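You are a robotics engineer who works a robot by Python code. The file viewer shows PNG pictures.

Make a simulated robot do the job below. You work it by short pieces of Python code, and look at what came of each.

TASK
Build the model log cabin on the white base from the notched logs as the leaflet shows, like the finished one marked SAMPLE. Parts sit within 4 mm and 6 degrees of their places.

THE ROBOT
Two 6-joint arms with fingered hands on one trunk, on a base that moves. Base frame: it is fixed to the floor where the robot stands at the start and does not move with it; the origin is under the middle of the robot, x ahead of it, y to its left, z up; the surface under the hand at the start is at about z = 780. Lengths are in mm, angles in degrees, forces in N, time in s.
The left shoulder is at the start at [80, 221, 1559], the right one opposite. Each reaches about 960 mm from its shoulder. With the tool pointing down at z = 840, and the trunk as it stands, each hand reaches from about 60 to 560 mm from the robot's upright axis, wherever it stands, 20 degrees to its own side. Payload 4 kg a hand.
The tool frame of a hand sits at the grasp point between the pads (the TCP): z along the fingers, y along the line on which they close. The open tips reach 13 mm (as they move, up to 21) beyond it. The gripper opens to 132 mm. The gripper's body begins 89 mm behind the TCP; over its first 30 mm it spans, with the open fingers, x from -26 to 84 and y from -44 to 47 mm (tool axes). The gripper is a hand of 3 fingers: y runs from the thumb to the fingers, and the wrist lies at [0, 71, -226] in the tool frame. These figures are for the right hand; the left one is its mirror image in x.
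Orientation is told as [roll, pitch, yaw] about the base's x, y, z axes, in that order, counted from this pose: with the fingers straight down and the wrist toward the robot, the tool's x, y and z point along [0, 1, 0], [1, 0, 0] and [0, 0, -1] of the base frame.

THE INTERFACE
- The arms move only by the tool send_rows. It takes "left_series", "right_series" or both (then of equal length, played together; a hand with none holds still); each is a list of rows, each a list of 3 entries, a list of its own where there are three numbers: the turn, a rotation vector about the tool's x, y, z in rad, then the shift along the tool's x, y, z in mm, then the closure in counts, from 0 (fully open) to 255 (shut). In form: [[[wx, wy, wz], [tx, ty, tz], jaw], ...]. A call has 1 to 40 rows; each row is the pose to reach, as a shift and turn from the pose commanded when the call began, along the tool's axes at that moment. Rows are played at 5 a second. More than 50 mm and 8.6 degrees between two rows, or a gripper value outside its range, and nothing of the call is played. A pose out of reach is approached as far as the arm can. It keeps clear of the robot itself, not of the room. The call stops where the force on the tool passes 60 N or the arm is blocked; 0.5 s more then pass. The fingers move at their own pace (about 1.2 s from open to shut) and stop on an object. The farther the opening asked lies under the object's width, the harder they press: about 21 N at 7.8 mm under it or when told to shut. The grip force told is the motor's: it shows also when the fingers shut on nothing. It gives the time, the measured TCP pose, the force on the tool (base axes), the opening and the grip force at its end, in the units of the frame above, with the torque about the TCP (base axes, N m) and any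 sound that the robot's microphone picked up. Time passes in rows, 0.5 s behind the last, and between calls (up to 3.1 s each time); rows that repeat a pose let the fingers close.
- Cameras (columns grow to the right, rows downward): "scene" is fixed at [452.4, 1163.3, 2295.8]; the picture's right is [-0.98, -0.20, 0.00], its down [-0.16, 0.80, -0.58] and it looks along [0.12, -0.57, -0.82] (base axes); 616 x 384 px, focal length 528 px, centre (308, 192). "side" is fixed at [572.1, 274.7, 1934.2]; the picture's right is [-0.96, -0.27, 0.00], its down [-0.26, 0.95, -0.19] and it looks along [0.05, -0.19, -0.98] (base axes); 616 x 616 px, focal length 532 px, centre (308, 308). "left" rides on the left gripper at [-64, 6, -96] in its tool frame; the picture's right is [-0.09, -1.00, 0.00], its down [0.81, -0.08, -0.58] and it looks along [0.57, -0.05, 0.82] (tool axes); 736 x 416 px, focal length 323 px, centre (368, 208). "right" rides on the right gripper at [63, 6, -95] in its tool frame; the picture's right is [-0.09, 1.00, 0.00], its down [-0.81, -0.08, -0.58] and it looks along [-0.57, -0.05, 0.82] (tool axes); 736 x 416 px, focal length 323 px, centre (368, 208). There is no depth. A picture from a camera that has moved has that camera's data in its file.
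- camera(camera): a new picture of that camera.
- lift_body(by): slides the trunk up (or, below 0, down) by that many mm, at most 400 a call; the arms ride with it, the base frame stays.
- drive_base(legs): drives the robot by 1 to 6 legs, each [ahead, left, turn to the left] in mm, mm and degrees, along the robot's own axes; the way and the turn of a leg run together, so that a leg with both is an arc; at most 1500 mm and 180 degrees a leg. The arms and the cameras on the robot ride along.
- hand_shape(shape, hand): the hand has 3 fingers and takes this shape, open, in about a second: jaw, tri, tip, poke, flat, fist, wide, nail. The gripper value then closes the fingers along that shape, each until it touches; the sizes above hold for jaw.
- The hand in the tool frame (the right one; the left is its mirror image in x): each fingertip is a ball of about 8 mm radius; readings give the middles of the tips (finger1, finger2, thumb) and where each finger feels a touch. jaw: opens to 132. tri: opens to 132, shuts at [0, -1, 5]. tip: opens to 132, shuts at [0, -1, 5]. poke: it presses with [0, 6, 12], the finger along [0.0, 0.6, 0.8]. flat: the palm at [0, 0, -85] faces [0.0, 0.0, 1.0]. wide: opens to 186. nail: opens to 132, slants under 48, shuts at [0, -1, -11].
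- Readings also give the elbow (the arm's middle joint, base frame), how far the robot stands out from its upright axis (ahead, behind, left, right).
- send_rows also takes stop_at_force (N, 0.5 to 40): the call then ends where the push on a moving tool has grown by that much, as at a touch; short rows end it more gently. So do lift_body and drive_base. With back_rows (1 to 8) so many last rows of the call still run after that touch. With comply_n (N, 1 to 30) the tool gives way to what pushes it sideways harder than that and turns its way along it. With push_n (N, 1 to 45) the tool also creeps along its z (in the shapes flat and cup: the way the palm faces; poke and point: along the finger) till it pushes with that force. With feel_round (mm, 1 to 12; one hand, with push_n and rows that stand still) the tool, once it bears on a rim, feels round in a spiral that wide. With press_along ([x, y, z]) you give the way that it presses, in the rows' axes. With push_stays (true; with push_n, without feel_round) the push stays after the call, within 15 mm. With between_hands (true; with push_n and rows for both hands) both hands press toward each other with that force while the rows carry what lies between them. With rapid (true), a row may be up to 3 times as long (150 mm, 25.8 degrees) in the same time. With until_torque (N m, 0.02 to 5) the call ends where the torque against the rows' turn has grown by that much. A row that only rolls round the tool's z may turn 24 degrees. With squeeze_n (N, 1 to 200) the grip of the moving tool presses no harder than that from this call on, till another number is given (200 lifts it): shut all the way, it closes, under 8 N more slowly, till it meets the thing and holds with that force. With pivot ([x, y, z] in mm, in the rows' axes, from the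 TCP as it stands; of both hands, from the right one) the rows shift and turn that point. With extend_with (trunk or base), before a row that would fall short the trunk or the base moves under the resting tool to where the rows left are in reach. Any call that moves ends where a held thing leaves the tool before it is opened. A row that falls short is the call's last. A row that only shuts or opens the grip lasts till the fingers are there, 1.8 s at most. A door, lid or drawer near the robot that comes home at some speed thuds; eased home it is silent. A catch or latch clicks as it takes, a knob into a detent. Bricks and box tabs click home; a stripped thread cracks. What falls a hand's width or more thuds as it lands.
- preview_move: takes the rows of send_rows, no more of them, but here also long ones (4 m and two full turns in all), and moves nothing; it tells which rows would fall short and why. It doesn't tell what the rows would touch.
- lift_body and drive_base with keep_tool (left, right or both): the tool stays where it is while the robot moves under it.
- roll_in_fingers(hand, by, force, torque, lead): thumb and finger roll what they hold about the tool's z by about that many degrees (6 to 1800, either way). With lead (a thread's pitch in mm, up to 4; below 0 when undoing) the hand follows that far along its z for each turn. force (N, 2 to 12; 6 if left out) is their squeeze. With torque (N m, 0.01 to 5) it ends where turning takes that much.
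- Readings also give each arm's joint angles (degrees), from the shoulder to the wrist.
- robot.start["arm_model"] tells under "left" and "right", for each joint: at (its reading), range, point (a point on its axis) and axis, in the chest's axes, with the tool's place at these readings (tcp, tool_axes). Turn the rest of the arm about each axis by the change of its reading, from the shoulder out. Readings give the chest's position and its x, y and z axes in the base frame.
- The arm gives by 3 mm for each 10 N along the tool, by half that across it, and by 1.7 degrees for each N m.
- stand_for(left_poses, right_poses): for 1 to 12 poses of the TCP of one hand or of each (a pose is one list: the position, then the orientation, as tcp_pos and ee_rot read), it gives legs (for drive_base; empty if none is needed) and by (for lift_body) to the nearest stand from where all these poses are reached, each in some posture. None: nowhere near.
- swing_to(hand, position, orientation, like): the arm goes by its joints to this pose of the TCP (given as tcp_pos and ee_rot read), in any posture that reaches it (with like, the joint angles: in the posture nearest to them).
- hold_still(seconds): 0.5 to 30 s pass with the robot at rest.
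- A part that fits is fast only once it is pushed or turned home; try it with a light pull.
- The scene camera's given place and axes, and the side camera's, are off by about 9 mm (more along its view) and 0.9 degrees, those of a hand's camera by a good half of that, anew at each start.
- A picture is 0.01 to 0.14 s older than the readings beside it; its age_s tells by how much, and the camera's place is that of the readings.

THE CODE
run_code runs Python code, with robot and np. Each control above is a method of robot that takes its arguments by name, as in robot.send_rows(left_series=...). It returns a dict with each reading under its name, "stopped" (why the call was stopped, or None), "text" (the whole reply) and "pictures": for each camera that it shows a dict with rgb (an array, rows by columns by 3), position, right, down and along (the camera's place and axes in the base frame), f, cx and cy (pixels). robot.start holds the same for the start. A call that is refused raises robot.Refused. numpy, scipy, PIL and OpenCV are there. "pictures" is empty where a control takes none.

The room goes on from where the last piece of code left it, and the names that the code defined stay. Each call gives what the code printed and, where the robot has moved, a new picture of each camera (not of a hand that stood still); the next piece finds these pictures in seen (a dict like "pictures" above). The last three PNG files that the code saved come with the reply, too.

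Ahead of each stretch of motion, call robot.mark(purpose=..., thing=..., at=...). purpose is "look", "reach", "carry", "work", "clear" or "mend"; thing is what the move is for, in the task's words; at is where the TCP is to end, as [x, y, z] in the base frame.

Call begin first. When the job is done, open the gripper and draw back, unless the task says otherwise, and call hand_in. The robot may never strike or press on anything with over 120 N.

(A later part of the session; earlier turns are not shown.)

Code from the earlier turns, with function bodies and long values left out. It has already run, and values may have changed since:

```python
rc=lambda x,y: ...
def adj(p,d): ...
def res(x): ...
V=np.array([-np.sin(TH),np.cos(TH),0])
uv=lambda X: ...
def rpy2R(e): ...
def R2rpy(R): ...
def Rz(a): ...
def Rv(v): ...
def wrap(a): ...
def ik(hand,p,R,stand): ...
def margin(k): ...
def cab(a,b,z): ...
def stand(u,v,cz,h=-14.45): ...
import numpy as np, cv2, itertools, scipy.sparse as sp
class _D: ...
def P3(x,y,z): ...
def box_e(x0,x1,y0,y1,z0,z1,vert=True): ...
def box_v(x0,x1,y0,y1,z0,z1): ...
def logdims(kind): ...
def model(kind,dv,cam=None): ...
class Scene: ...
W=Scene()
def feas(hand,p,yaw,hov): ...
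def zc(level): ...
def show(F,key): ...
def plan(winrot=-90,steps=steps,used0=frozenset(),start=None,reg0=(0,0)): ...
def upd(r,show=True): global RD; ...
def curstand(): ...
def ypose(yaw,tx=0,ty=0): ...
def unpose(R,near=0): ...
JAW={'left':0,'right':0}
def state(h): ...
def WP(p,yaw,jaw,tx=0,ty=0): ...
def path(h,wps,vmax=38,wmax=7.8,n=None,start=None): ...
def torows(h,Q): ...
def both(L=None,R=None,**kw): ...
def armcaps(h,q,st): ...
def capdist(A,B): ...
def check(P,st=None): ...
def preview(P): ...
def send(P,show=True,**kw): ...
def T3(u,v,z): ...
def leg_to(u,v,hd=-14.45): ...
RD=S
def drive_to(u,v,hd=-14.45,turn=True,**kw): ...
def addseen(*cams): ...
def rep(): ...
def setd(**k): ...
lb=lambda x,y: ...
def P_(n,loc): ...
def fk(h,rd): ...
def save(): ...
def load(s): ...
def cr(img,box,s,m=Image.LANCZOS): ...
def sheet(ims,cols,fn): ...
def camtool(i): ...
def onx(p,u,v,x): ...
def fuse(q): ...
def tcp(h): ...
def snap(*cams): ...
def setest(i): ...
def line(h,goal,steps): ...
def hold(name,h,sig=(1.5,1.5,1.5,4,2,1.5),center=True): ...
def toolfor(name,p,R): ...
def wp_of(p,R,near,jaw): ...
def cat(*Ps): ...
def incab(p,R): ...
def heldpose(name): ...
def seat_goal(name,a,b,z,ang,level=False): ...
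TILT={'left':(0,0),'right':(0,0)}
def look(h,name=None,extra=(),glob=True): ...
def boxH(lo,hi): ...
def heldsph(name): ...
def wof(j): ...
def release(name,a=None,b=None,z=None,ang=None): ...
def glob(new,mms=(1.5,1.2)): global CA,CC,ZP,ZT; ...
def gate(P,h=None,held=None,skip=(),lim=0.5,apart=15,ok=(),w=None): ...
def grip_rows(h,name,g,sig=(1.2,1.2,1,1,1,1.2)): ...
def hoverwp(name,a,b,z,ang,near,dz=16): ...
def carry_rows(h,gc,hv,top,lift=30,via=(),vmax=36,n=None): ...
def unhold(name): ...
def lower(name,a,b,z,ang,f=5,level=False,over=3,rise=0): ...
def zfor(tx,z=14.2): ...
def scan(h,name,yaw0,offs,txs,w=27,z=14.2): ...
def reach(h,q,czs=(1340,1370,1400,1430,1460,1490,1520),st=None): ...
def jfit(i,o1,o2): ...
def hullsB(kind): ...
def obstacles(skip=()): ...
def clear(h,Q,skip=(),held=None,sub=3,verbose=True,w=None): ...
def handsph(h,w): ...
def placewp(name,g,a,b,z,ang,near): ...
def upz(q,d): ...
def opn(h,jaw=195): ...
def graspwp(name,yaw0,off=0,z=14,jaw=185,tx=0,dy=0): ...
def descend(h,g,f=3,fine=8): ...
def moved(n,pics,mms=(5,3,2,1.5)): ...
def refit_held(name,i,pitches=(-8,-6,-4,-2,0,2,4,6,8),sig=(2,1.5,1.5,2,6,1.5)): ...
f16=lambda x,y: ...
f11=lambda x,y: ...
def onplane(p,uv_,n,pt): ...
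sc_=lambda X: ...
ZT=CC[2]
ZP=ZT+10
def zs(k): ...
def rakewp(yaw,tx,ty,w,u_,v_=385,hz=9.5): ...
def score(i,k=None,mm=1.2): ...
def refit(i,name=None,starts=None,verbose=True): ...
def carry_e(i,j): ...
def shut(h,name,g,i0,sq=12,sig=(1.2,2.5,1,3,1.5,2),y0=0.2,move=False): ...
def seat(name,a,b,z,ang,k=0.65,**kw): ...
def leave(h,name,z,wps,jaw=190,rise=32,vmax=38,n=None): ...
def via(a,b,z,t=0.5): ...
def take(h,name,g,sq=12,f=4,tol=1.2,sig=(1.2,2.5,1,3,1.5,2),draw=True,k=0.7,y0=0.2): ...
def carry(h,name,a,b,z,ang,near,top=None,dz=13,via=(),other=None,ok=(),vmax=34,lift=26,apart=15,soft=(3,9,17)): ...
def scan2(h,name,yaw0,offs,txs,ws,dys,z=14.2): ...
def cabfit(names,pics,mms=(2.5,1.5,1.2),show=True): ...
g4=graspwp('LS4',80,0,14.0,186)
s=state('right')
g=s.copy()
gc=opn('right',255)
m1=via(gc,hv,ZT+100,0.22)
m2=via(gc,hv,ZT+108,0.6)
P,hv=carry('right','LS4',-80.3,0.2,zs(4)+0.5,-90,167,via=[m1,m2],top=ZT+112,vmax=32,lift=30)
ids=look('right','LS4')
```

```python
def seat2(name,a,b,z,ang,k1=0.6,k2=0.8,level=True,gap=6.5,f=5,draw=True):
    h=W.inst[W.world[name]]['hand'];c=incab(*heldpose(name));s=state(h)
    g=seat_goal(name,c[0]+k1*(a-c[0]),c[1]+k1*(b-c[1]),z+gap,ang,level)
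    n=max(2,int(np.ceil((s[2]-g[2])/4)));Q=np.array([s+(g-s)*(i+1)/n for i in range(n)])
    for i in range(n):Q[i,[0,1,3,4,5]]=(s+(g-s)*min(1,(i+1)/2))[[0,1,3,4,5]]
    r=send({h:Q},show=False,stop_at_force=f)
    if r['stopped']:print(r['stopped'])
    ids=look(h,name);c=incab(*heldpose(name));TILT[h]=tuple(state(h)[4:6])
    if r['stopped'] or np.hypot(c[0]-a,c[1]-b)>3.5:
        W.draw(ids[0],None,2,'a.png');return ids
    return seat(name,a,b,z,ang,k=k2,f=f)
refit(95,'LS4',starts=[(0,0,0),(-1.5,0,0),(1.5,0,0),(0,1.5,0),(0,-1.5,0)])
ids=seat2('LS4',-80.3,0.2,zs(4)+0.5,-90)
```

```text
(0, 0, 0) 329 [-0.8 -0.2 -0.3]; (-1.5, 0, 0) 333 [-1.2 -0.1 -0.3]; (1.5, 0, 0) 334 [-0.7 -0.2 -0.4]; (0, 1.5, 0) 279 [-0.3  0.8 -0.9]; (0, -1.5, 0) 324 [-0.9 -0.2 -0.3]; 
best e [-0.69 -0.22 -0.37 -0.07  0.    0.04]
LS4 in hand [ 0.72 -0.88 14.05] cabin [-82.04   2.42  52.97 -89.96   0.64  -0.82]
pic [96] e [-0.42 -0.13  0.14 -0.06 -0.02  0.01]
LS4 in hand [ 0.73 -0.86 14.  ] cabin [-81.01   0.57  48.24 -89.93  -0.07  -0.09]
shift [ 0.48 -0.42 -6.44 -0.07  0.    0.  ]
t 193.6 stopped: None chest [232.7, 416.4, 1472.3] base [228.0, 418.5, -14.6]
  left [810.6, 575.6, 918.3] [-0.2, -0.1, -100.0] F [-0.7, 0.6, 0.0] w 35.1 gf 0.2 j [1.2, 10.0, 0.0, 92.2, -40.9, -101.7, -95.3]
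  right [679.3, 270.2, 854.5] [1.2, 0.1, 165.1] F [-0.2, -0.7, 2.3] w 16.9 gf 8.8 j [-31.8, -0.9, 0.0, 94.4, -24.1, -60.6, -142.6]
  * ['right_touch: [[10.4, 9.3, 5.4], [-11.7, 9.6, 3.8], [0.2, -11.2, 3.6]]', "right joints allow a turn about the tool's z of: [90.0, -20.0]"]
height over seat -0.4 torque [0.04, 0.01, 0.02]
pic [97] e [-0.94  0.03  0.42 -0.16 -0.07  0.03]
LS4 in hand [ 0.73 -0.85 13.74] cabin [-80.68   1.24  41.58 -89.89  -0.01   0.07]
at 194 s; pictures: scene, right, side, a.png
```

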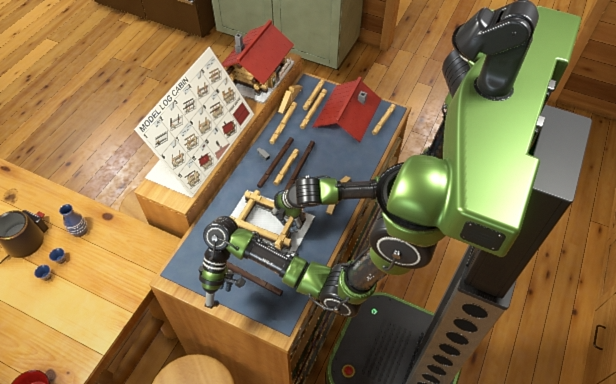

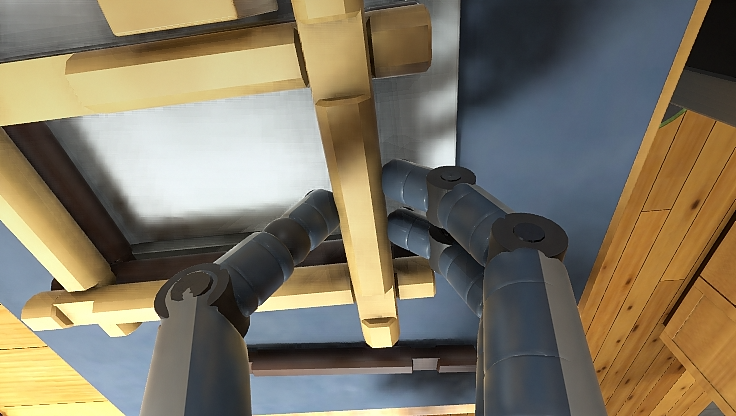

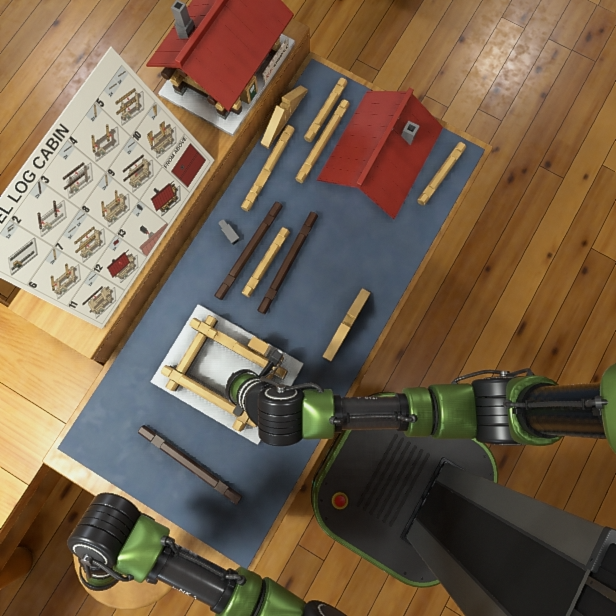

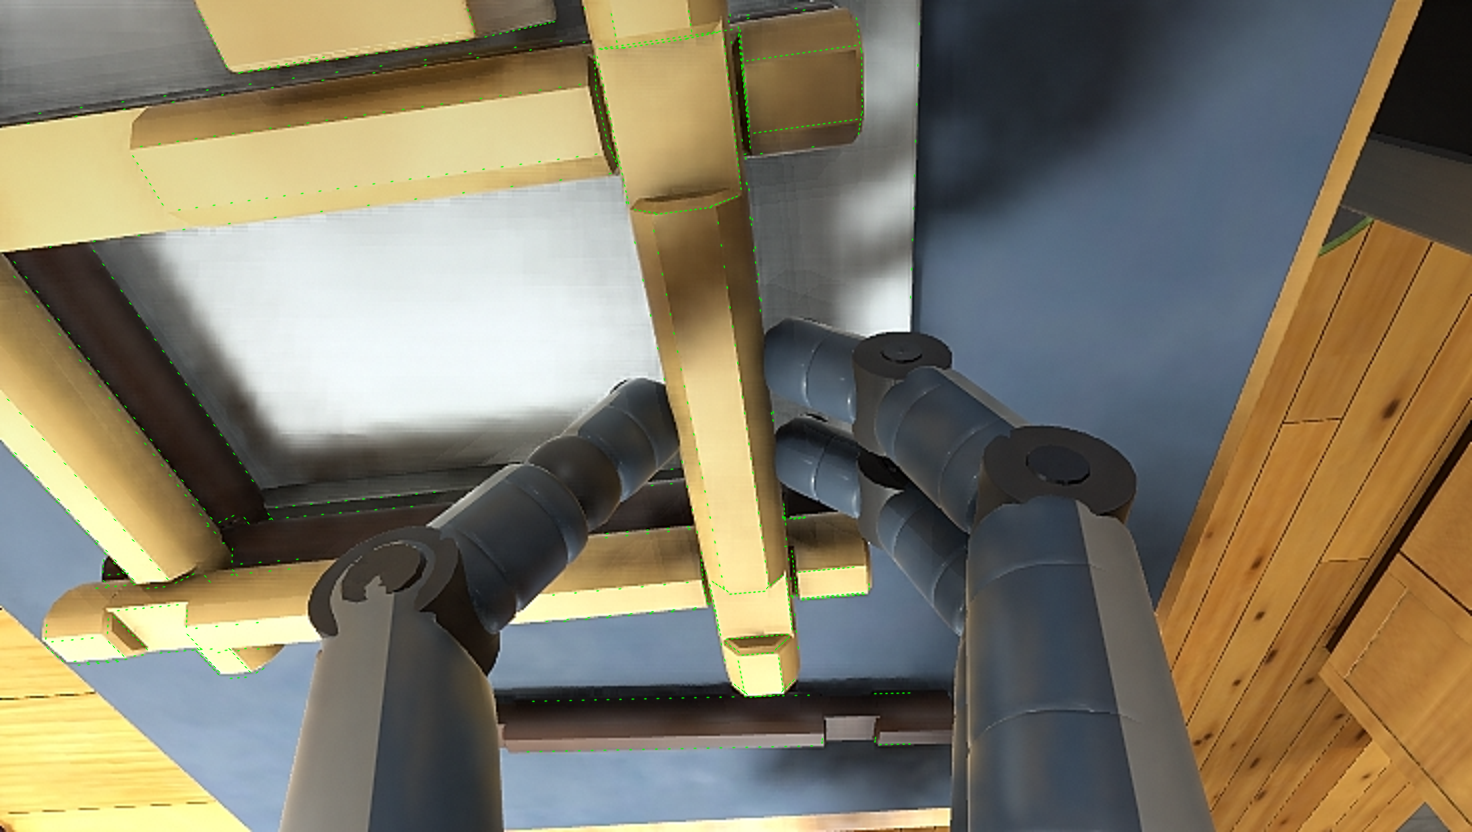

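```python
czs=(1380,1410,1440,1470,1500)
for v_ in (380,340,300,260,220):
    st=stand(118,v_,1470);print('v',v_)
    g=graspwp('LS3',167,20,14.5,200,-3);print(' R pick ',end='');reach('right',g,czs,st)
    q=WP(cab(80,20,ZP+zs(4)+14),166.6,255,-3);print(' R place',end='');reach('right',q,czs,st)
    g[3]-=360;q[3]-=360
    print(' L pick ',end='');reach('left',g,czs,st);print(' L place',end='');reach('left',q,czs,st)
```

```text
v 380
 R pick 1380:-2(0.81,-61,-174) 1410:-1(0.83,-56,-173) 1440:-1(0.86,-51,-173) 1470:-0(0.89,-46,-172) 1500:0(0.92,-40,-172)
 R place1380:25(0.89,-65,-147) 1410:26(0.91,-61,-146) 1440:25(0.93,-55,-143) 1470:16(0.96,-50,-140) 1500:6(0.98,-42,-136)
 L pick 1380:8(0.98,-54,128) 1410:-1(1.00,-45,121) 1440:-10(1.02,-40,115) 1470:-19(1.04,-38,114) 1500:-29(1.07,-37,112)
 L place1380:11(0.82,-68,161) 1410:12(0.84,-63,160) 1440:13(0.87,-58,159) 1470:15(0.89,-53,157) 1500:16(0.92,-48,156)
v 340
 R pick 1380:4(0.81,-61,-168) 1410:4(0.84,-56,-168) 1440:5(0.87,-51,-167) 1470:6(0.89,-46,-166) 1500:8(0.92,-40,-164)
 R place1380:29(0.92,-64,-143) 1410:23(0.94,-59,-141) 1440:15(0.96,-53,-138) 1470:6(0.98,-46,-133) 1500:-3(1.00,-35,-123)
 L pick 1380:20(0.95,-58,134) 1410:11(0.97,-52,131) 1440:2(0.99,-44,125) 1470:-8(1.01,-36,116) 1500:-18(1.04,-34,114)
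 L place1380:6(0.81,-68,166) 1410:7(0.83,-63,165) 1440:8(0.85,-58,164) 1470:9(0.88,-53,163) 1500:10(0.91,-48,162)
v 300
 R pick 1380:9(0.82,-62,-163) 1410:10(0.85,-57,-162) 1440:11(0.88,-51,-161) 1470:13(0.90,-46,-159) 1500:15(0.93,-40,-157)
 R place1380:19(0.95,-61,-138) 1410:11(0.97,-56,-135) 1440:3(0.99,-49,-130) 1470:-5(1.01,-39,-122) 1500:-14(1.03,-37,-120)
 L pick 1380:31(0.92,-60,140) 1410:22(0.94,-54,137) 1440:13(0.96,-48,133) 1470:3(0.99,-40,127) 1500:-8(1.01,-32,116)
 L place1380:2(0.80,-68,170) 1410:2(0.82,-63,170) 1440:3(0.85,-58,169) 1470:3(0.87,-53,169) 1500:4(0.90,-48,168)
v 260
 R pick 1380:14(0.84,-62,-158) 1410:16(0.86,-57,-156) 1440:17(0.89,-52,-155) 1470:19(0.91,-46,-153) 1500:21(0.94,-40,-150)
 R place1380:6(0.98,-57,-132) 1410:-1(1.00,-48,-126) 1440:-9(1.02,-43,-121) 1470:-17(1.04,-41,-119) 1500:-26(1.06,-39,-118)
 L pick 1380:28(0.89,-61,144) 1410:30(0.92,-56,142) 1440:22(0.94,-50,139) 1470:12(0.96,-44,135) 1500:1(0.99,-35,128)
 L place1380:-3(0.80,-68,175) 1410:-3(0.82,-63,175) 1440:-3(0.84,-58,175) 1470:-2(0.87,-53,174) 1500:-2(0.89,-48,174)
v 220
 R pick 1380:19(0.85,-62,-153) 1410:21(0.88,-57,-151) 1440:23(0.90,-51,-149) 1470:25(0.93,-46,-147) 1500:15(0.96,-39,-143)
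 R place1380:-7(1.01,-48,-122) 1410:-14(1.03,-47,-120) 1440:-22(1.05,-45,-119) 1470:-30(1.07,-43,-117) 1500:-38(1.09,-42,-116)
 L pick 1380:23(0.87,-61,149) 1410:25(0.89,-56,147) 1440:27(0.92,-51,145) 1470:20(0.94,-45,142) 1500:9(0.97,-38,137)
 L place1380:-8(0.80,-68,-180) 1410:-8(0.82,-63,-180) 1440:-8(0.84,-58,-180) 1470:-8(0.87,-53,-180) 1500:-8(0.89,-48,-180)
at 194 s; pictures: none, as the robot has not moved
```

```python
st=curstand();cur=uv(np.array([st[0],st[1],st[3]]));print(cur)
DV=315-cur[1];DZ=1397-st[3]
g3=graspwp('LS3',167,20,zfor(3,14.6),205,-3);hv=upz(g3,30)
pre=hv.copy();pre[:3]+=-DV*V;pre[2]-=DZ;print(uv(pre[:3]))
s=opn('right',190)
QR=leave('right','LS4',zs(4)+0.3,[via(s,pre,pre[2]-4,0.4),pre],jaw=192,rise=34,vmax=30)
parkL=WP(T3(600,cur[1]+410,ZT+215),-100,188)
QL=path('left',[parkL],n=len(QR))
P={'left':QL,'right':QR};gate(P,ok=('LS4',));preview(P)
robot.mark(purpose='reach',thing='light short log (step 6, far end)',at=[float(x) for x in g3[:3]])
r=send(P)
r=drive_to(118,315)
ids=look('right',extra=('side',));W.draw(ids[0],None,2,'a.png');print((hv-state('right')).round(1))
```

```text
[ 116.4  461.3 1472.3]
[726.2 350.8 909.9]
rows 9 arms apart 137 {'left': (np.float64(11.4), 8, 3, [17.0, 10.0, 107.0, 40.0, -104.0, 117.0]), 'right': (np.float64(6.6), 8, 4, [13.0, 16.0, 84.0, -9.0, -64.0, -165.0])}
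clear []
clear [('LS4', 5.0, 0.0), ('LS2', 12.0, 0.0), ('LL1', 22.4, 0.0), ('DS2', 28.3, 0.0), ('LW1', 29.4, 0.0), ('DM2', 31.4, 0.0), ('DM1', 37.1, 0.0)]
every row is in reach
left fingertips at the last pose, as now bent (base frame): [[780.0, 672.0, 1000.0], [804.0, 668.0, 1000.0], [801.0, 721.0, 1001.0]]
right fingertips at the last pose, as now bent (base frame): [[774.0, 150.0, 904.0], [779.0, 174.0, 905.0], [808.0, 154.0, 903.0]]
t 195.9 stopped: None chest [233.3, 416.5, 1472.2] base [228.0, 418.5, -14.6]
  left [796.2, 693.9, 1004.6] [-0.1, -0.1, -100.0] F [-0.6, 0.3, -0.2] w 35.1 gf 0.0 j [16.7, 9.3, 0.0, 107.8, -40.2, -103.4, -116.5]
  right [789.1, 159.1, 907.9] [-0.3, -3.1, 165.7] F [-0.1, 0.0, -1.1] w 25.3 gf 0.1 j [-13.5, 15.4, 0.0, 83.8, -8.6, -63.2, -165.3]
  * ["left joints allow a turn about the tool's z of: [60.0, -20.0]", "right joints allow a turn about the tool's z of: [110.0, 0.0]"]
t 197.8 stopped: None chest [196.0, 269.2, 1471.8] base [193.3, 275.7, -14.9]
  left [761.4, 546.5, 1004.1] [0.1, 0.3, -100.2] F [-0.4, 0.2, -0.5] w 35.1 gf 0.2 j [16.5, 9.2, 0.0, 107.9, -40.5, -103.2, -116.2]
  right [753.5, 13.1, 908.9] [-0.3, -3.0, 165.4] F [0.8, 0.4, -0.3] w 25.9 gf 0.0 j [-13.5, 15.4, 0.0, 83.8, -8.7, -63.1, -165.3]
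stand [ 117.6  309.6 1471.8] -14.8
pic [98, 99] e [-0.66 -0.57 -0.18 -0.09 -0.02  0.05]
[  1.8   4.5 -73.9   0.   -0.    0.3   0. ]
at 198 s; pictures: scene, right, left, side, a.png
```

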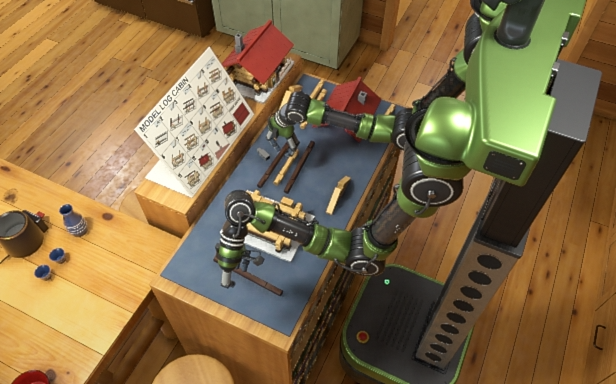

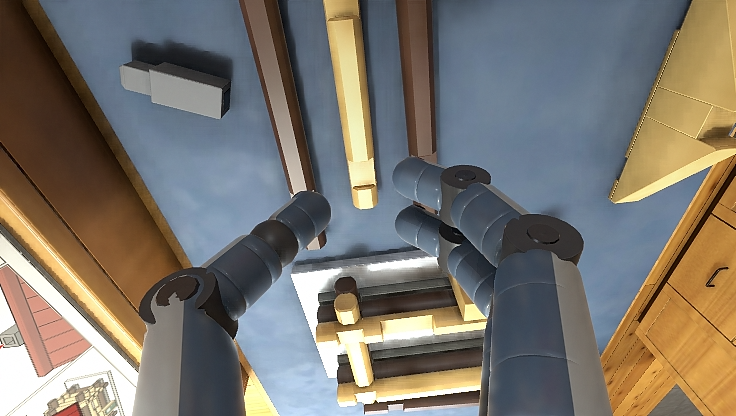

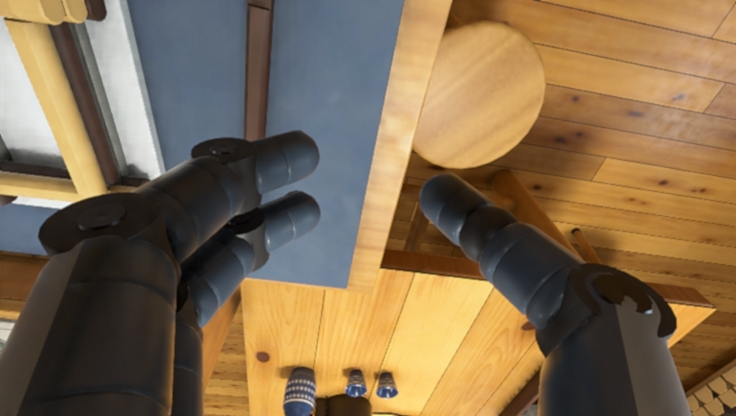

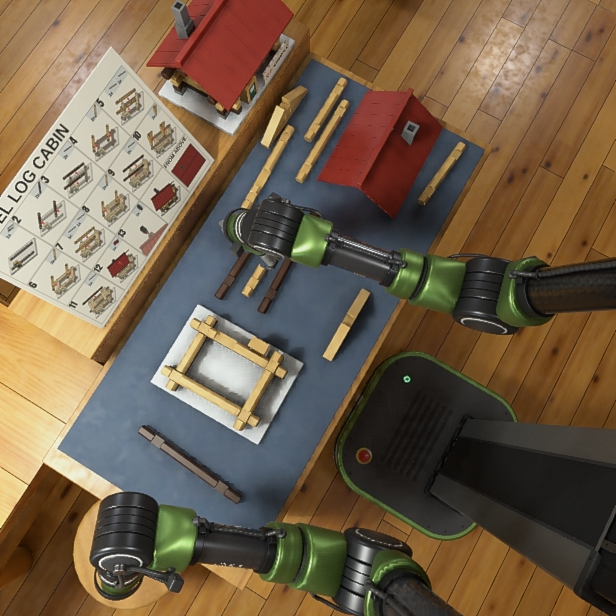

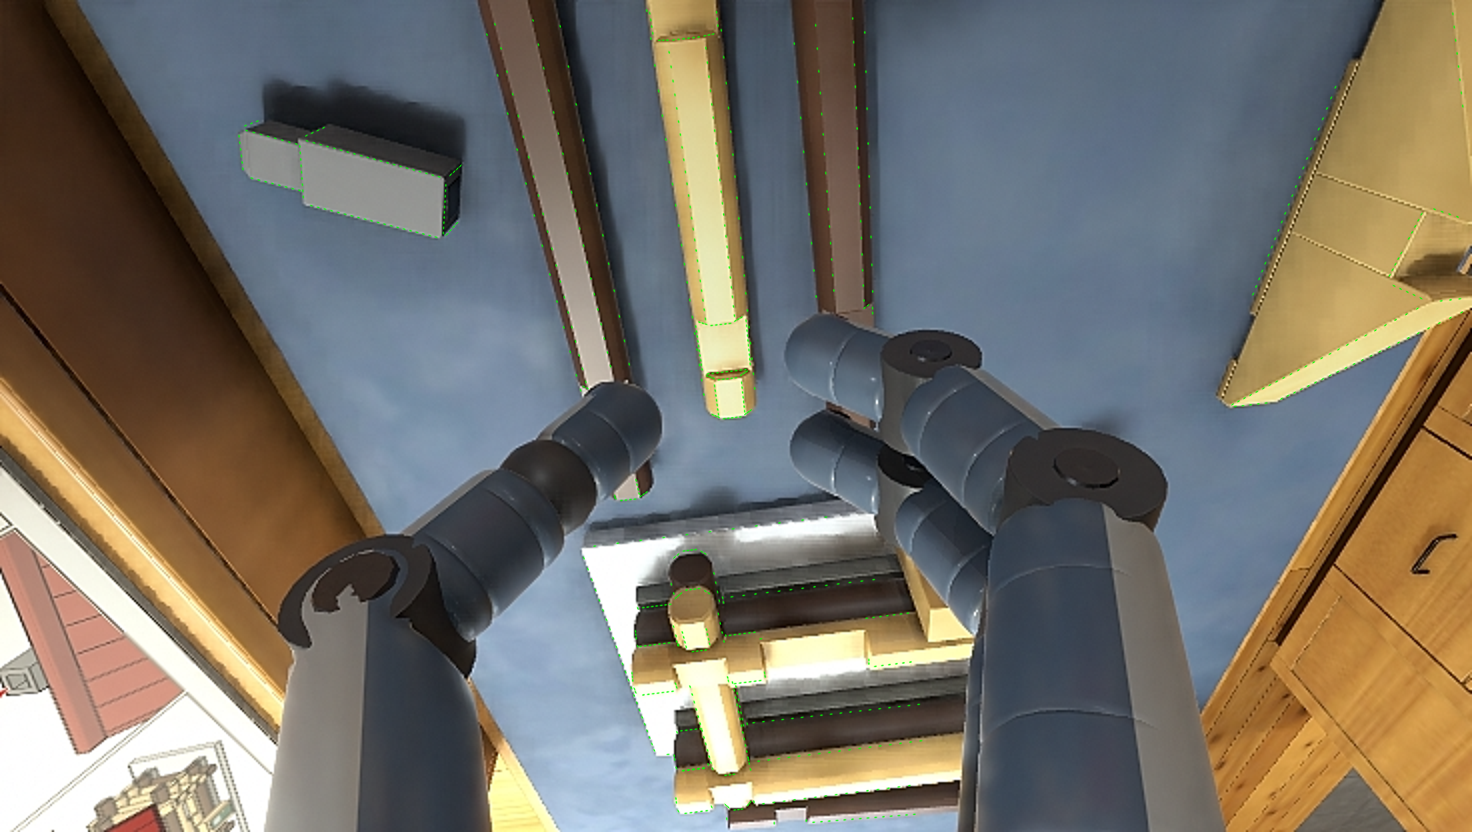

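```python
r=upd(robot.lift_body(by=-76))
ids2=look('right')
for n in ('LS3','DL2','DL3'):moved(n,[ids[0],ids2[0]],mms=(2,1.2))
setest(ids2[0]);W.draw(ids2[0],None,2,'a.png')
scan2('right','LS3',167,[10,20],[-4,-3,-2],[25],[0,0.7],z=14.8)
```

```text
t 199.4 stopped: None chest [195.7, 273.9, 1398.7] base [193.3, 276.0, -14.9]
  left [760.9, 549.3, 928.7] [0.2, 0.2, -100.1] F [-0.4, 0.0, 0.0] w 35.1 gf 0.0 j [16.5, 9.1, 0.0, 107.8, -40.4, -103.1, -116.1]
  right [753.7, 15.5, 833.4] [-0.2, -3.0, 165.4] F [0.4, 0.3, 0.1] w 25.9 gf 0.1 j [-13.5, 15.4, 0.0, 83.7, -8.7, -62.9, -165.2]
pic [100] e [ 0.15 -0.73 -0.49  0.07 -0.03  0.02]
LS3 moved [-0.2  0.2  0. ] 0.0
DL2 moved [-0.1  0.5  0. ] 0.0
DL3 moved [-0.1  0.4  0. ] 0.0
LS3 off 10 tx -4 w 25 dy 0 [('DL2', 1.1), ('DL3', 1.1), ('table', 1.6)]
LS3 off 10 tx -4 w 25 dy 0.7 [('DL2', 0.5), ('table', 1.6), ('DL3', 1.6)]
LS3 off 10 tx -3 w 25 dy 0 [('DL3', 0.4), ('DL2', 1.4), ('table', 1.7)]
LS3 off 10 tx -3 w 25 dy 0.7 [('DL3', 0.9), ('DL2', 0.9), ('table', 1.7)]
LS3 off 10 tx -2 w 25 dy 0 [('DL3', -0.3), ('table', 1.8), ('DL2', 1.8)]
LS3 off 10 tx -2 w 25 dy 0.7 [('DL3', 0.2), ('DL2', 1.3), ('table', 1.7)]
LS3 off 20 tx -4 w 25 dy 0 [('DL2', 1.1), ('DL3', 1.5), ('table', 1.6)]
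LS3 off 20 tx -4 w 25 dy 0.7 [('DL2', 0.6), ('table', 1.6), ('DL3', 2.0)]
LS3 off 20 tx -3 w 25 dy 0 [('DL3', 0.8), ('DL2', 1.5), ('table', 1.7)]
LS3 off 20 tx -3 w 25 dy 0.7 [('DL2', 1.0), ('DL3', 1.3), ('table', 1.7)]
LS3 off 20 tx -2 w 25 dy 0 [('DL3', 0.1), ('table', 1.8), ('DL2', 1.9)]
LS3 off 20 tx -2 w 25 dy 0.7 [('DL3', 0.7), ('DL2', 1.4), ('table', 1.7)]
at 199 s; pictures: scene, right, left, side, a.png
```

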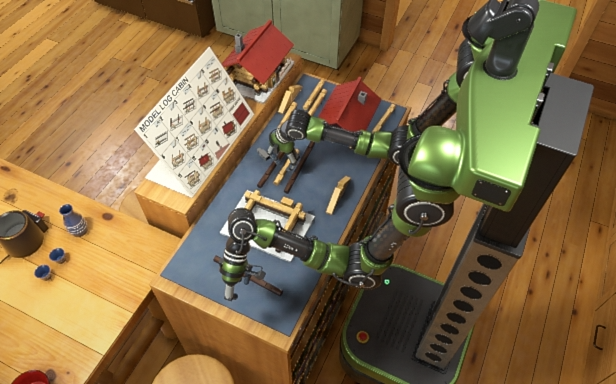

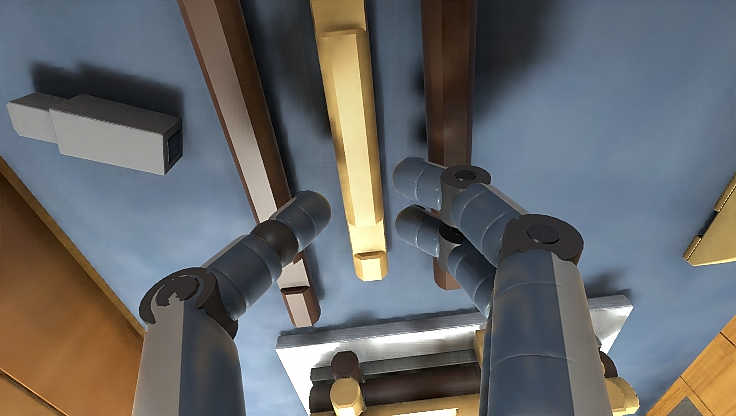

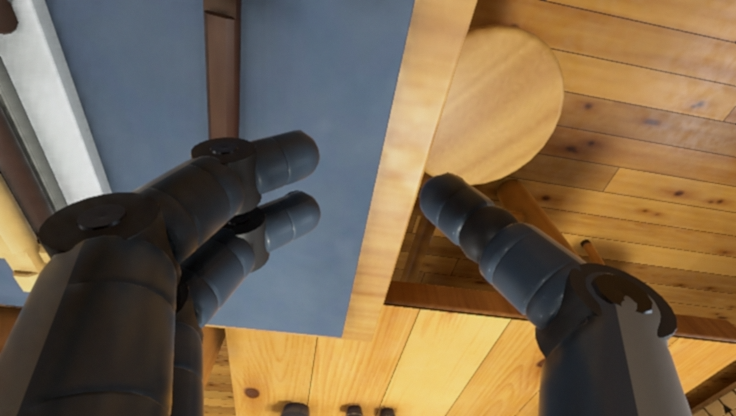

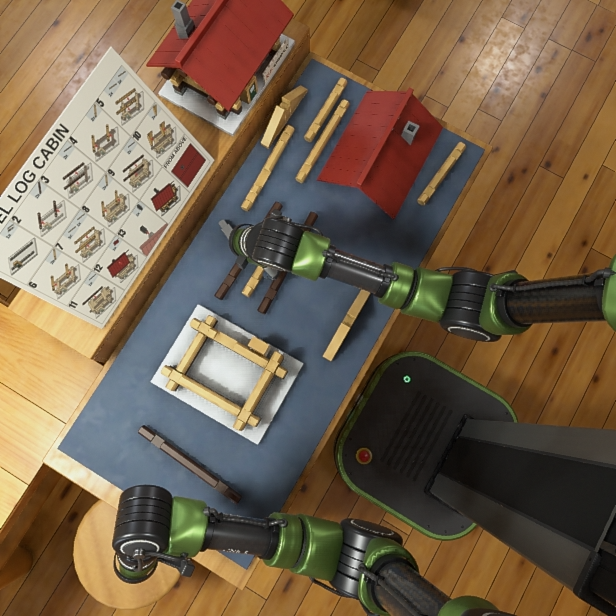

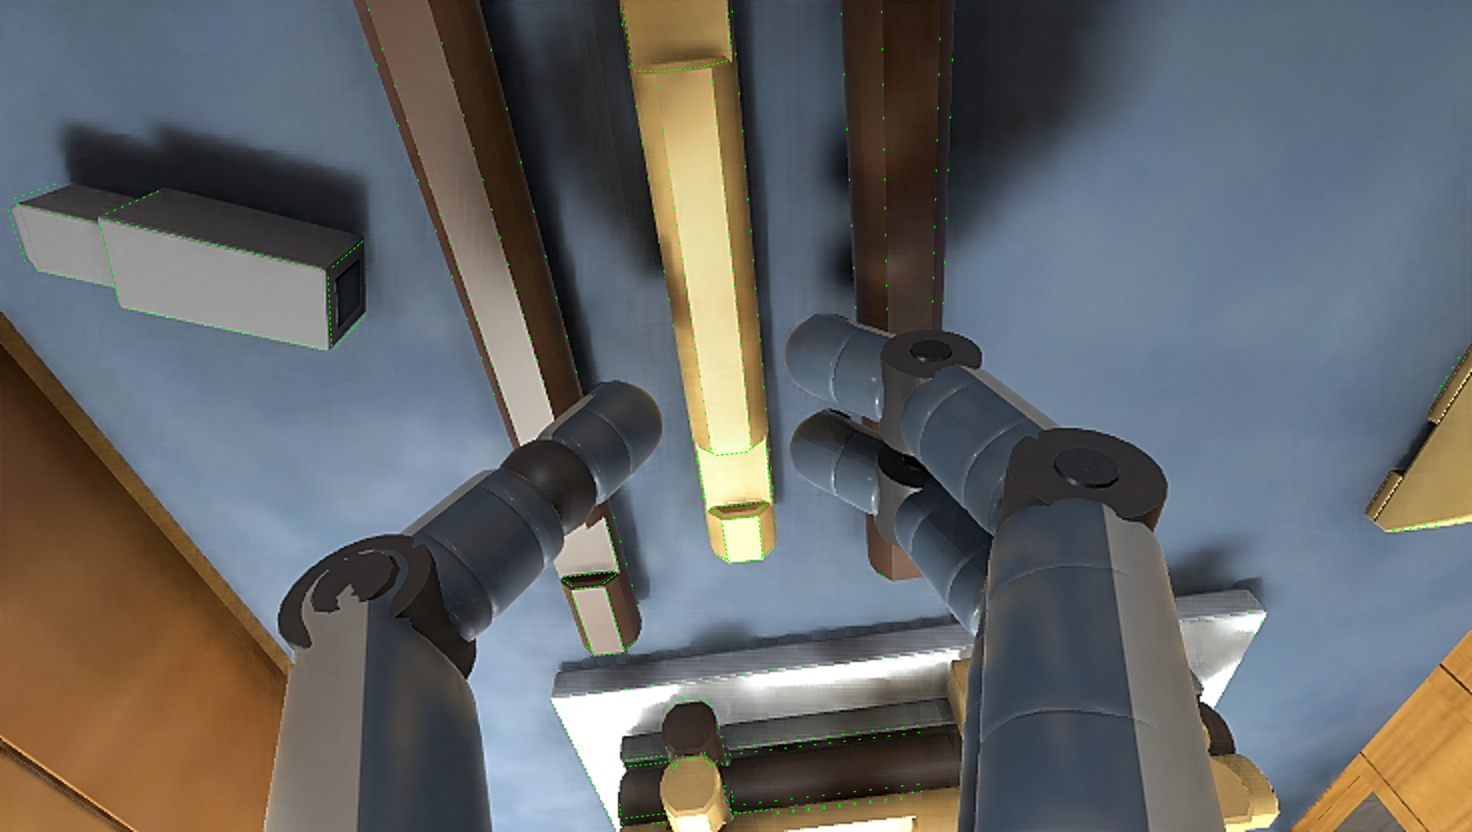

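```python
g3=graspwp('LS3',167,17,zfor(3.5,14.6),205,-3.5,0.2)
ids=take('right','LS3',g3,sq=9);print(RD['right_fingertips'])
```

```text
clear [('DL3', 0.6, 9.0), ('DL2', 1.0, 9.0), ('table', 1.4, 9.0), ('LS3', 2.5, 9.0), ('CH', 39.8, 9.0)]
shift [  0.7  -0.1 -28.6   0.1  -0.5   0.3]
t 202.9 stopped: stopped in row 10 (right hand): the force on the tool changed by as much as was asked; the commanded pose now lies on the row's line, as far along as the tool got chest [195.8, 273.8, 1398.7] base [193.3, 276.0, -14.9]
  left [761.1, 549.2, 928.2] [0.1, 0.2, -100.1] F [-0.6, 0.3, -1.0] w 35.1 gf 0.2 j [16.5, 9.1, 0.0, 107.7, -40.4, -103.0, -116.1]
  right [754.3, 14.0, 802.8] [0.0, -3.5, 165.5] F [-0.5, 0.3, 1.4] w 23.6 gf 0.1 j [-13.5, 15.9, 0.0, 78.3, -9.2, -58.6, -164.5]
  * ['right_touch: [-, -, [-0.2, -22.7, 14.3]]', "right joints allow a turn about the tool's z of: [140.0, 0.0]", "stopped in row 10 (right hand): the force on the tool changed by as much as was asked; the commanded pose now lies on the row's line, as far along as the tool got"]
pic [101] e [-0.14  0.26  0.34 -0.09  0.04  0.01]
left to go [-0.6  0.   0.6  0.2  0.  -0. ]
t 204.1 stopped: None chest [195.8, 273.8, 1398.7] base [193.3, 276.0, -14.9]
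  left [761.0, 549.2, 928.2] [0.1, 0.2, -100.1] F [0.7, 0.9, 0.0] w 35.1 gf 0.2 j [16.5, 9.1, 0.0, 107.7, -40.4, -103.0, -116.1]
  right [753.1, 13.9, 803.1] [0.0, -3.6, 165.4] F [0.7, 0.3, 1.4] w 16.6 gf 8.3 j [-13.5, 15.8, 0.0, 78.3, -9.2, -58.6, -164.5]
  * ['left_mean force: [-0.06, 0.12, -0.08]', 'right_mean force: [0.58, 0.13, 1.19]', 'right_touch: [[11.9, 9.9, 4.7], [-12.0, 11.2, 4.6], [-0.1, -9.7, 5.0]]', "right joints allow a turn about the tool's z of: [140.0, 0.0]"]
LS3 in hand [17.62 -0.    5.08] cabin [  49.76 -247.42  -10.36   88.89   -0.74   -0.  ] score 91
[[11.5, 16.5, 5.2], [-12.0, 15.9, 5.2], [0.1, -15.9, 4.3]]
at 204 s; pictures: scene, right, side, a.png
```

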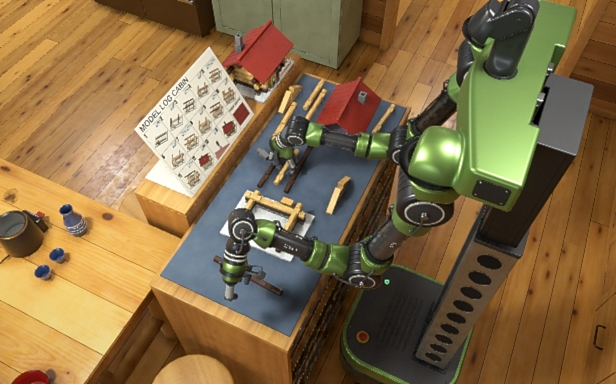

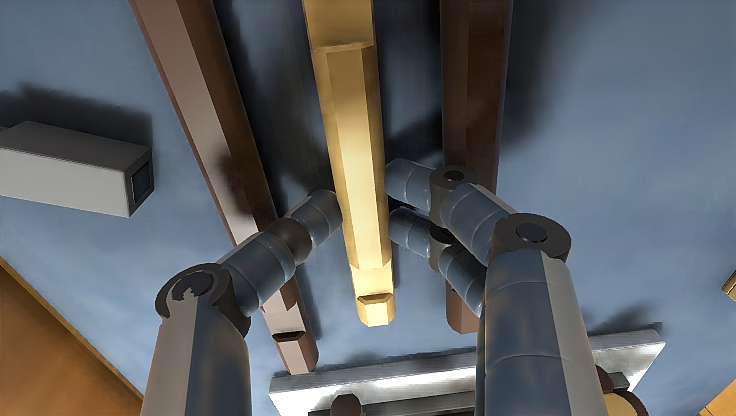

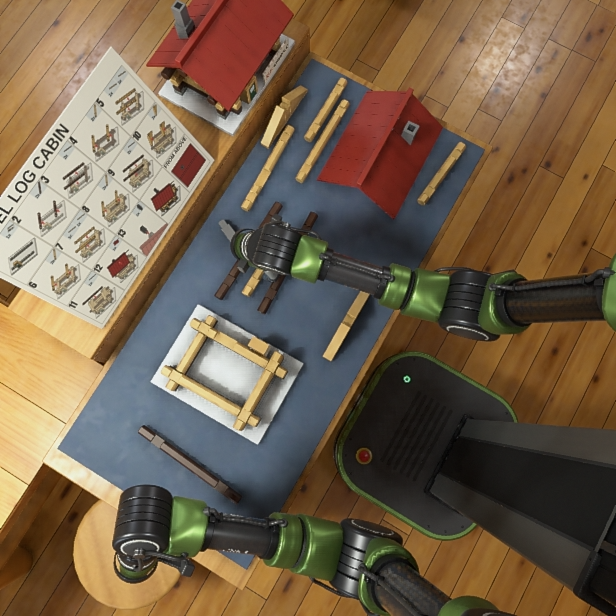

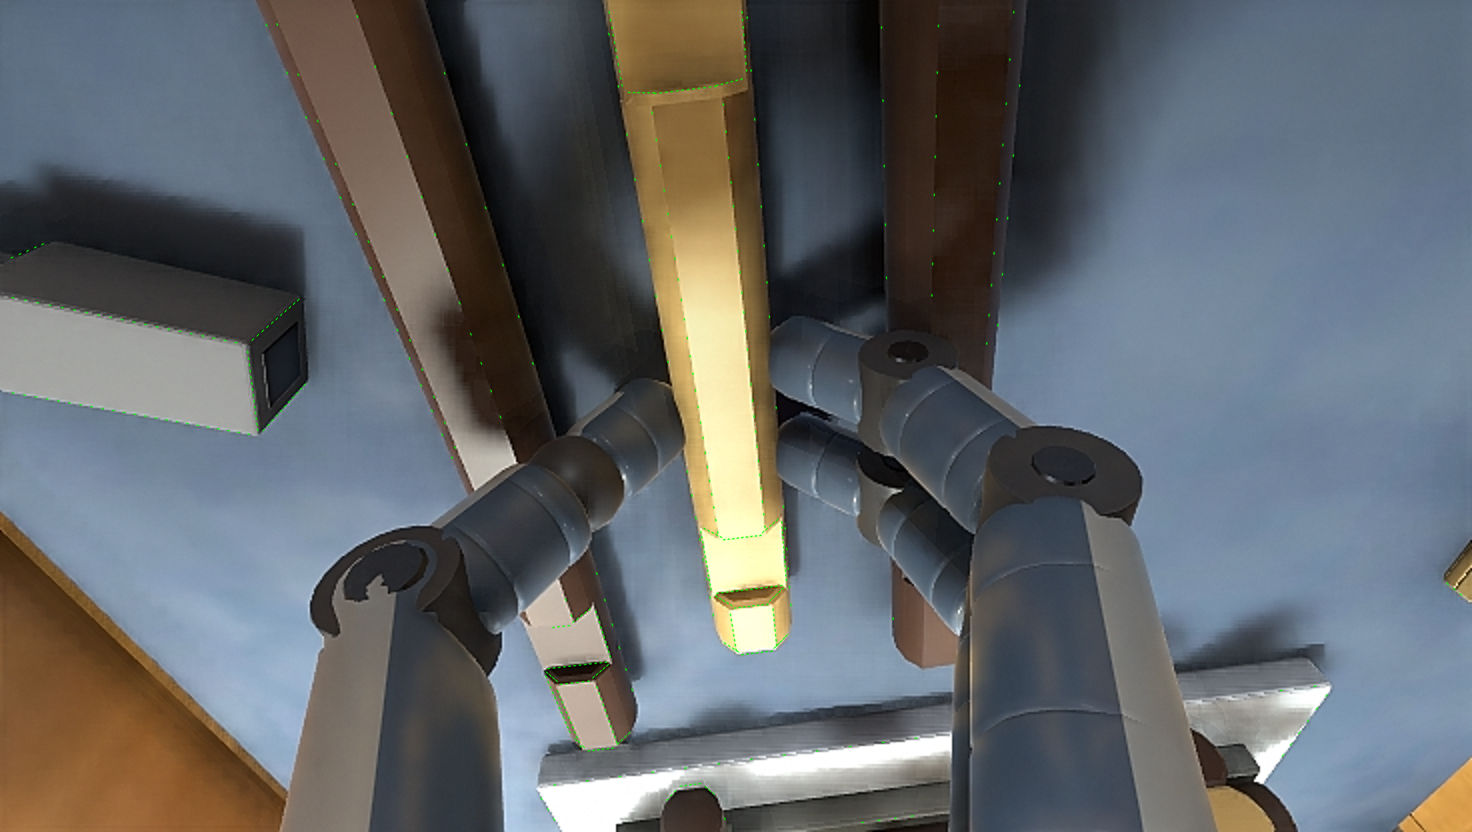

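```python
hv=hoverwp('LS3',79.9,0.6,zs(4)+0.5,90,167,dz=14);gc=opn('right',255)
m1=via(gc,hv,ZT+88,0.2);m2=via(gc,hv,ZT+98,0.6)
P,hv=carry('right','LS3',79.9,0.6,zs(4)+0.5,90,167,dz=14,via=[m1,m2],top=ZT+108,vmax=28,lift=34)
robot.mark(purpose='carry',thing='light short log (step 6, far end)',at=[float(x) for x in upz(hv,-14)[:3]])
r=send(P);ids=look('right','LS3');W.draw(ids[0],None,2,'a.png')
```

```text
rows 15 arms apart 97 {'right': (np.float64(6.2), 4, 7, [36.0, 40.0, 50.0, -23.0, -61.0, -139.0])}
clear [('*table', 1.2, 0.0), ('table', 3.3, 0.0), ('DL3', 4.4, 0.0), ('DL2', 4.8, 0.0), ('*LL1', 7.9, 14.0), ('*LW1', 8.7, 14.0), ('*LS1', 13.6, 14.0)]
t 207.8 stopped: None chest [196.0, 272.4, 1399.0] base [193.3, 276.0, -14.9]
  left [761.5, 550.2, 928.4] [0.1, 0.2, -100.1] F [0.4, -0.1, 0.6] w 35.1 gf 0.1 j [16.5, 9.1, 0.0, 107.8, -40.4, -103.1, -116.1]
  right [838.5, 250.3, 871.0] [0.6, -3.9, 166.3] F [0.1, -0.9, 0.4] w 16.6 gf 8.3 j [-36.4, 39.7, 0.0, 51.4, -23.0, -62.3, -139.4]
  * ['right_touch: [[11.4, 10.1, 5.1], [-11.3, 10.0, 5.7], [0.1, -9.9, 3.7]]', "right joints allow a turn about the tool's z of: [40.0, -20.0]"]
pic [103] e [ 0.18 -0.01  0.7  -0.11  0.05 -0.04]
LS3 in hand [17.44 -0.76 14.61] cabin [78.8   2.11 58.1  89.76 -0.52  0.48]
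at 208 s; pictures: scene, right, side, a.png
```

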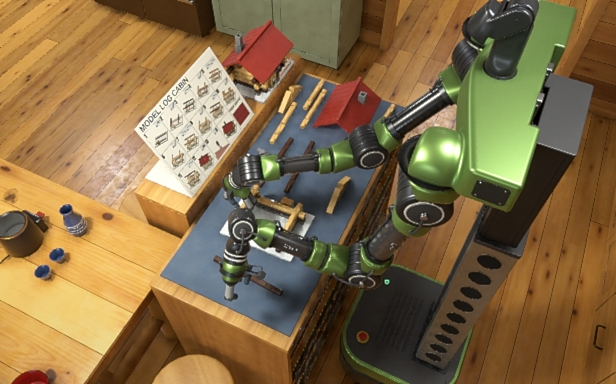

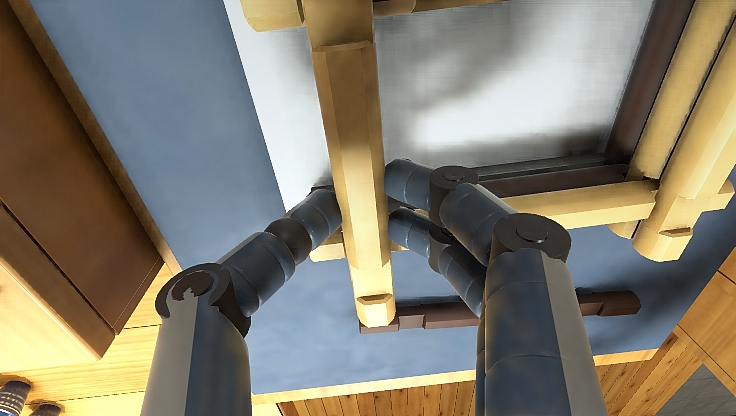

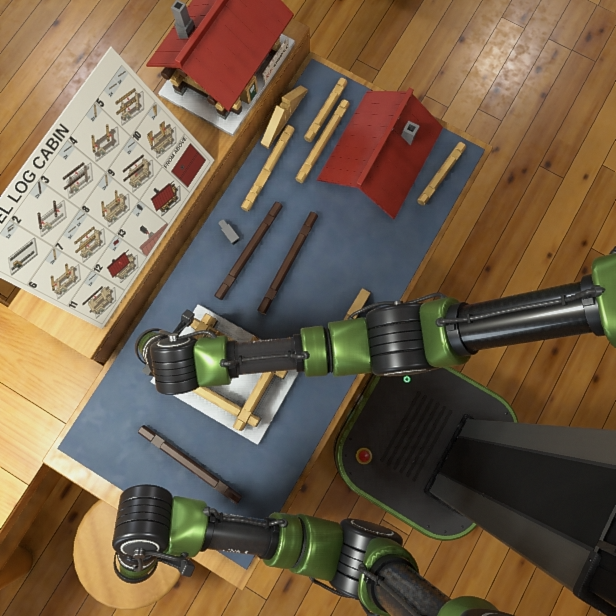

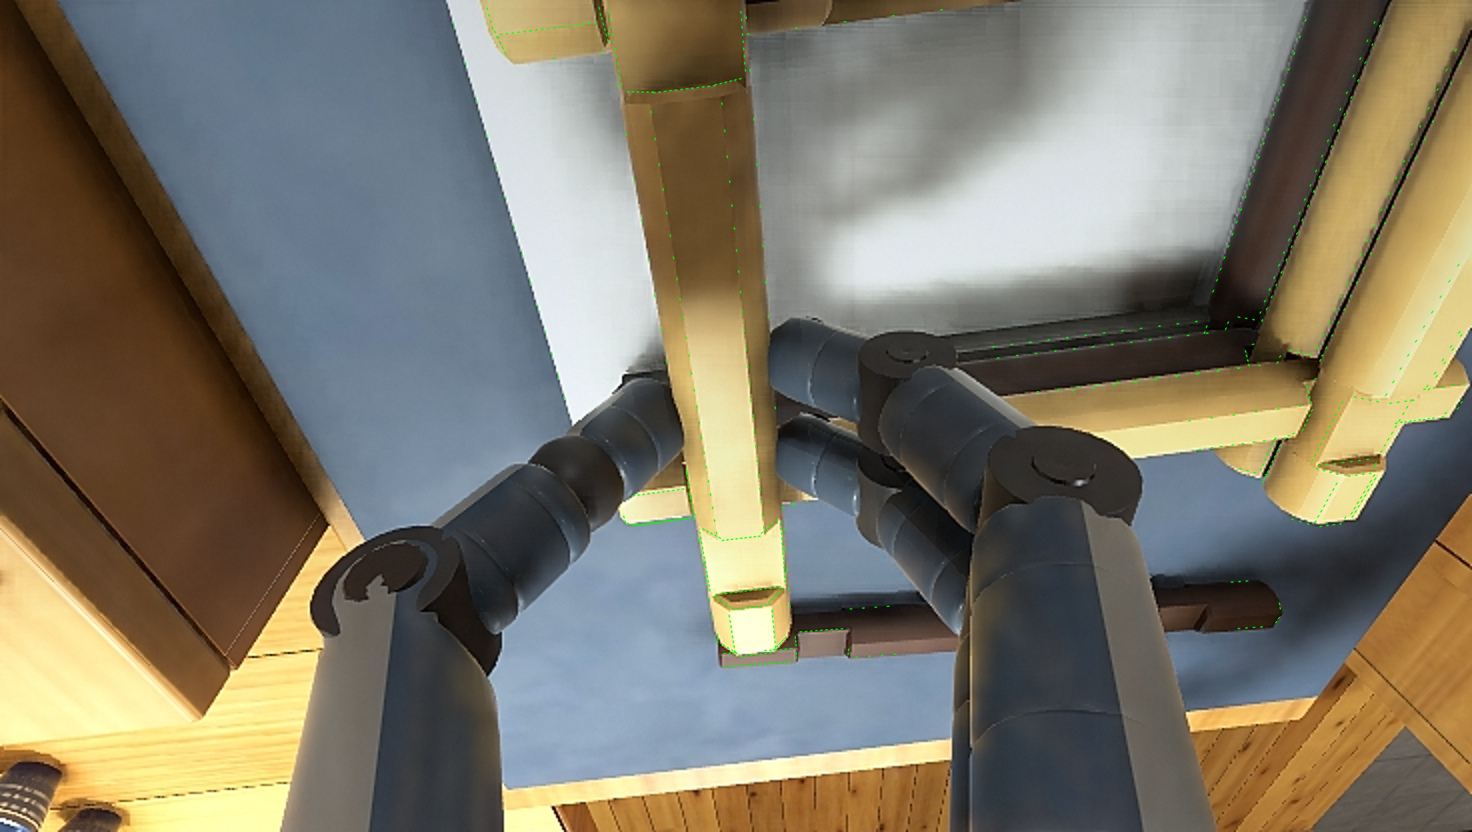

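```python
ids=seat2('LS3',79.9,0.6,zs(4)+0.5,90)
```

```text
pic [104] e [-0.24 -0.37 -0.1  -0.06 -0.03 -0.06]
LS3 in hand [17.43 -0.76 14.58] cabin [80.03  0.13 48.27 90.29  0.01 -0.35]
shift [ 0.1   0.36 -6.47 -0.29  0.    0.  ]
t 211.6 stopped: stopped in row 8 (right hand): the force on the tool changed by as much as was asked; the commanded pose now lies on the row's line, as far along as the tool got chest [195.9, 272.5, 1398.9] base [193.3, 276.0, -14.9]
  left [761.8, 550.3, 928.3] [0.1, 0.2, -100.1] F [-1.0, 0.9, 0.4] w 35.1 gf 0.0 j [16.5, 9.1, 0.0, 107.7, -40.4, -103.0, -116.1]
  right [840.1, 247.1, 854.5] [1.2, -3.2, 166.4] F [-1.5, -1.3, 2.4] w 16.5 gf 9.2 j [-36.6, 40.3, 0.0, 47.5, -24.8, -59.2, -137.7]
  * ['right_touch: [[11.2, 10.0, 5.4], [-12.1, 10.3, 3.7], [0.4, -10.2, 3.6]]', "right joints allow a turn about the tool's z of: [30.0, -20.0]", "stopped in row 8 (right hand): the force on the tool changed by as much as was asked; the commanded pose now lies on the row's line, as far along as the tool got"]
height over seat -0.6 torque [0.02, -0.01, 0.02]
pic [105] e [ 0.2   0.38  0.57 -0.07 -0.06 -0.02]
LS3 in hand [17.41 -0.74 14.5 ] cabin [80.88  0.02 42.66 90.02 -0.47 -0.2 ]
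at 212 s; pictures: scene, right, side, a.png
```

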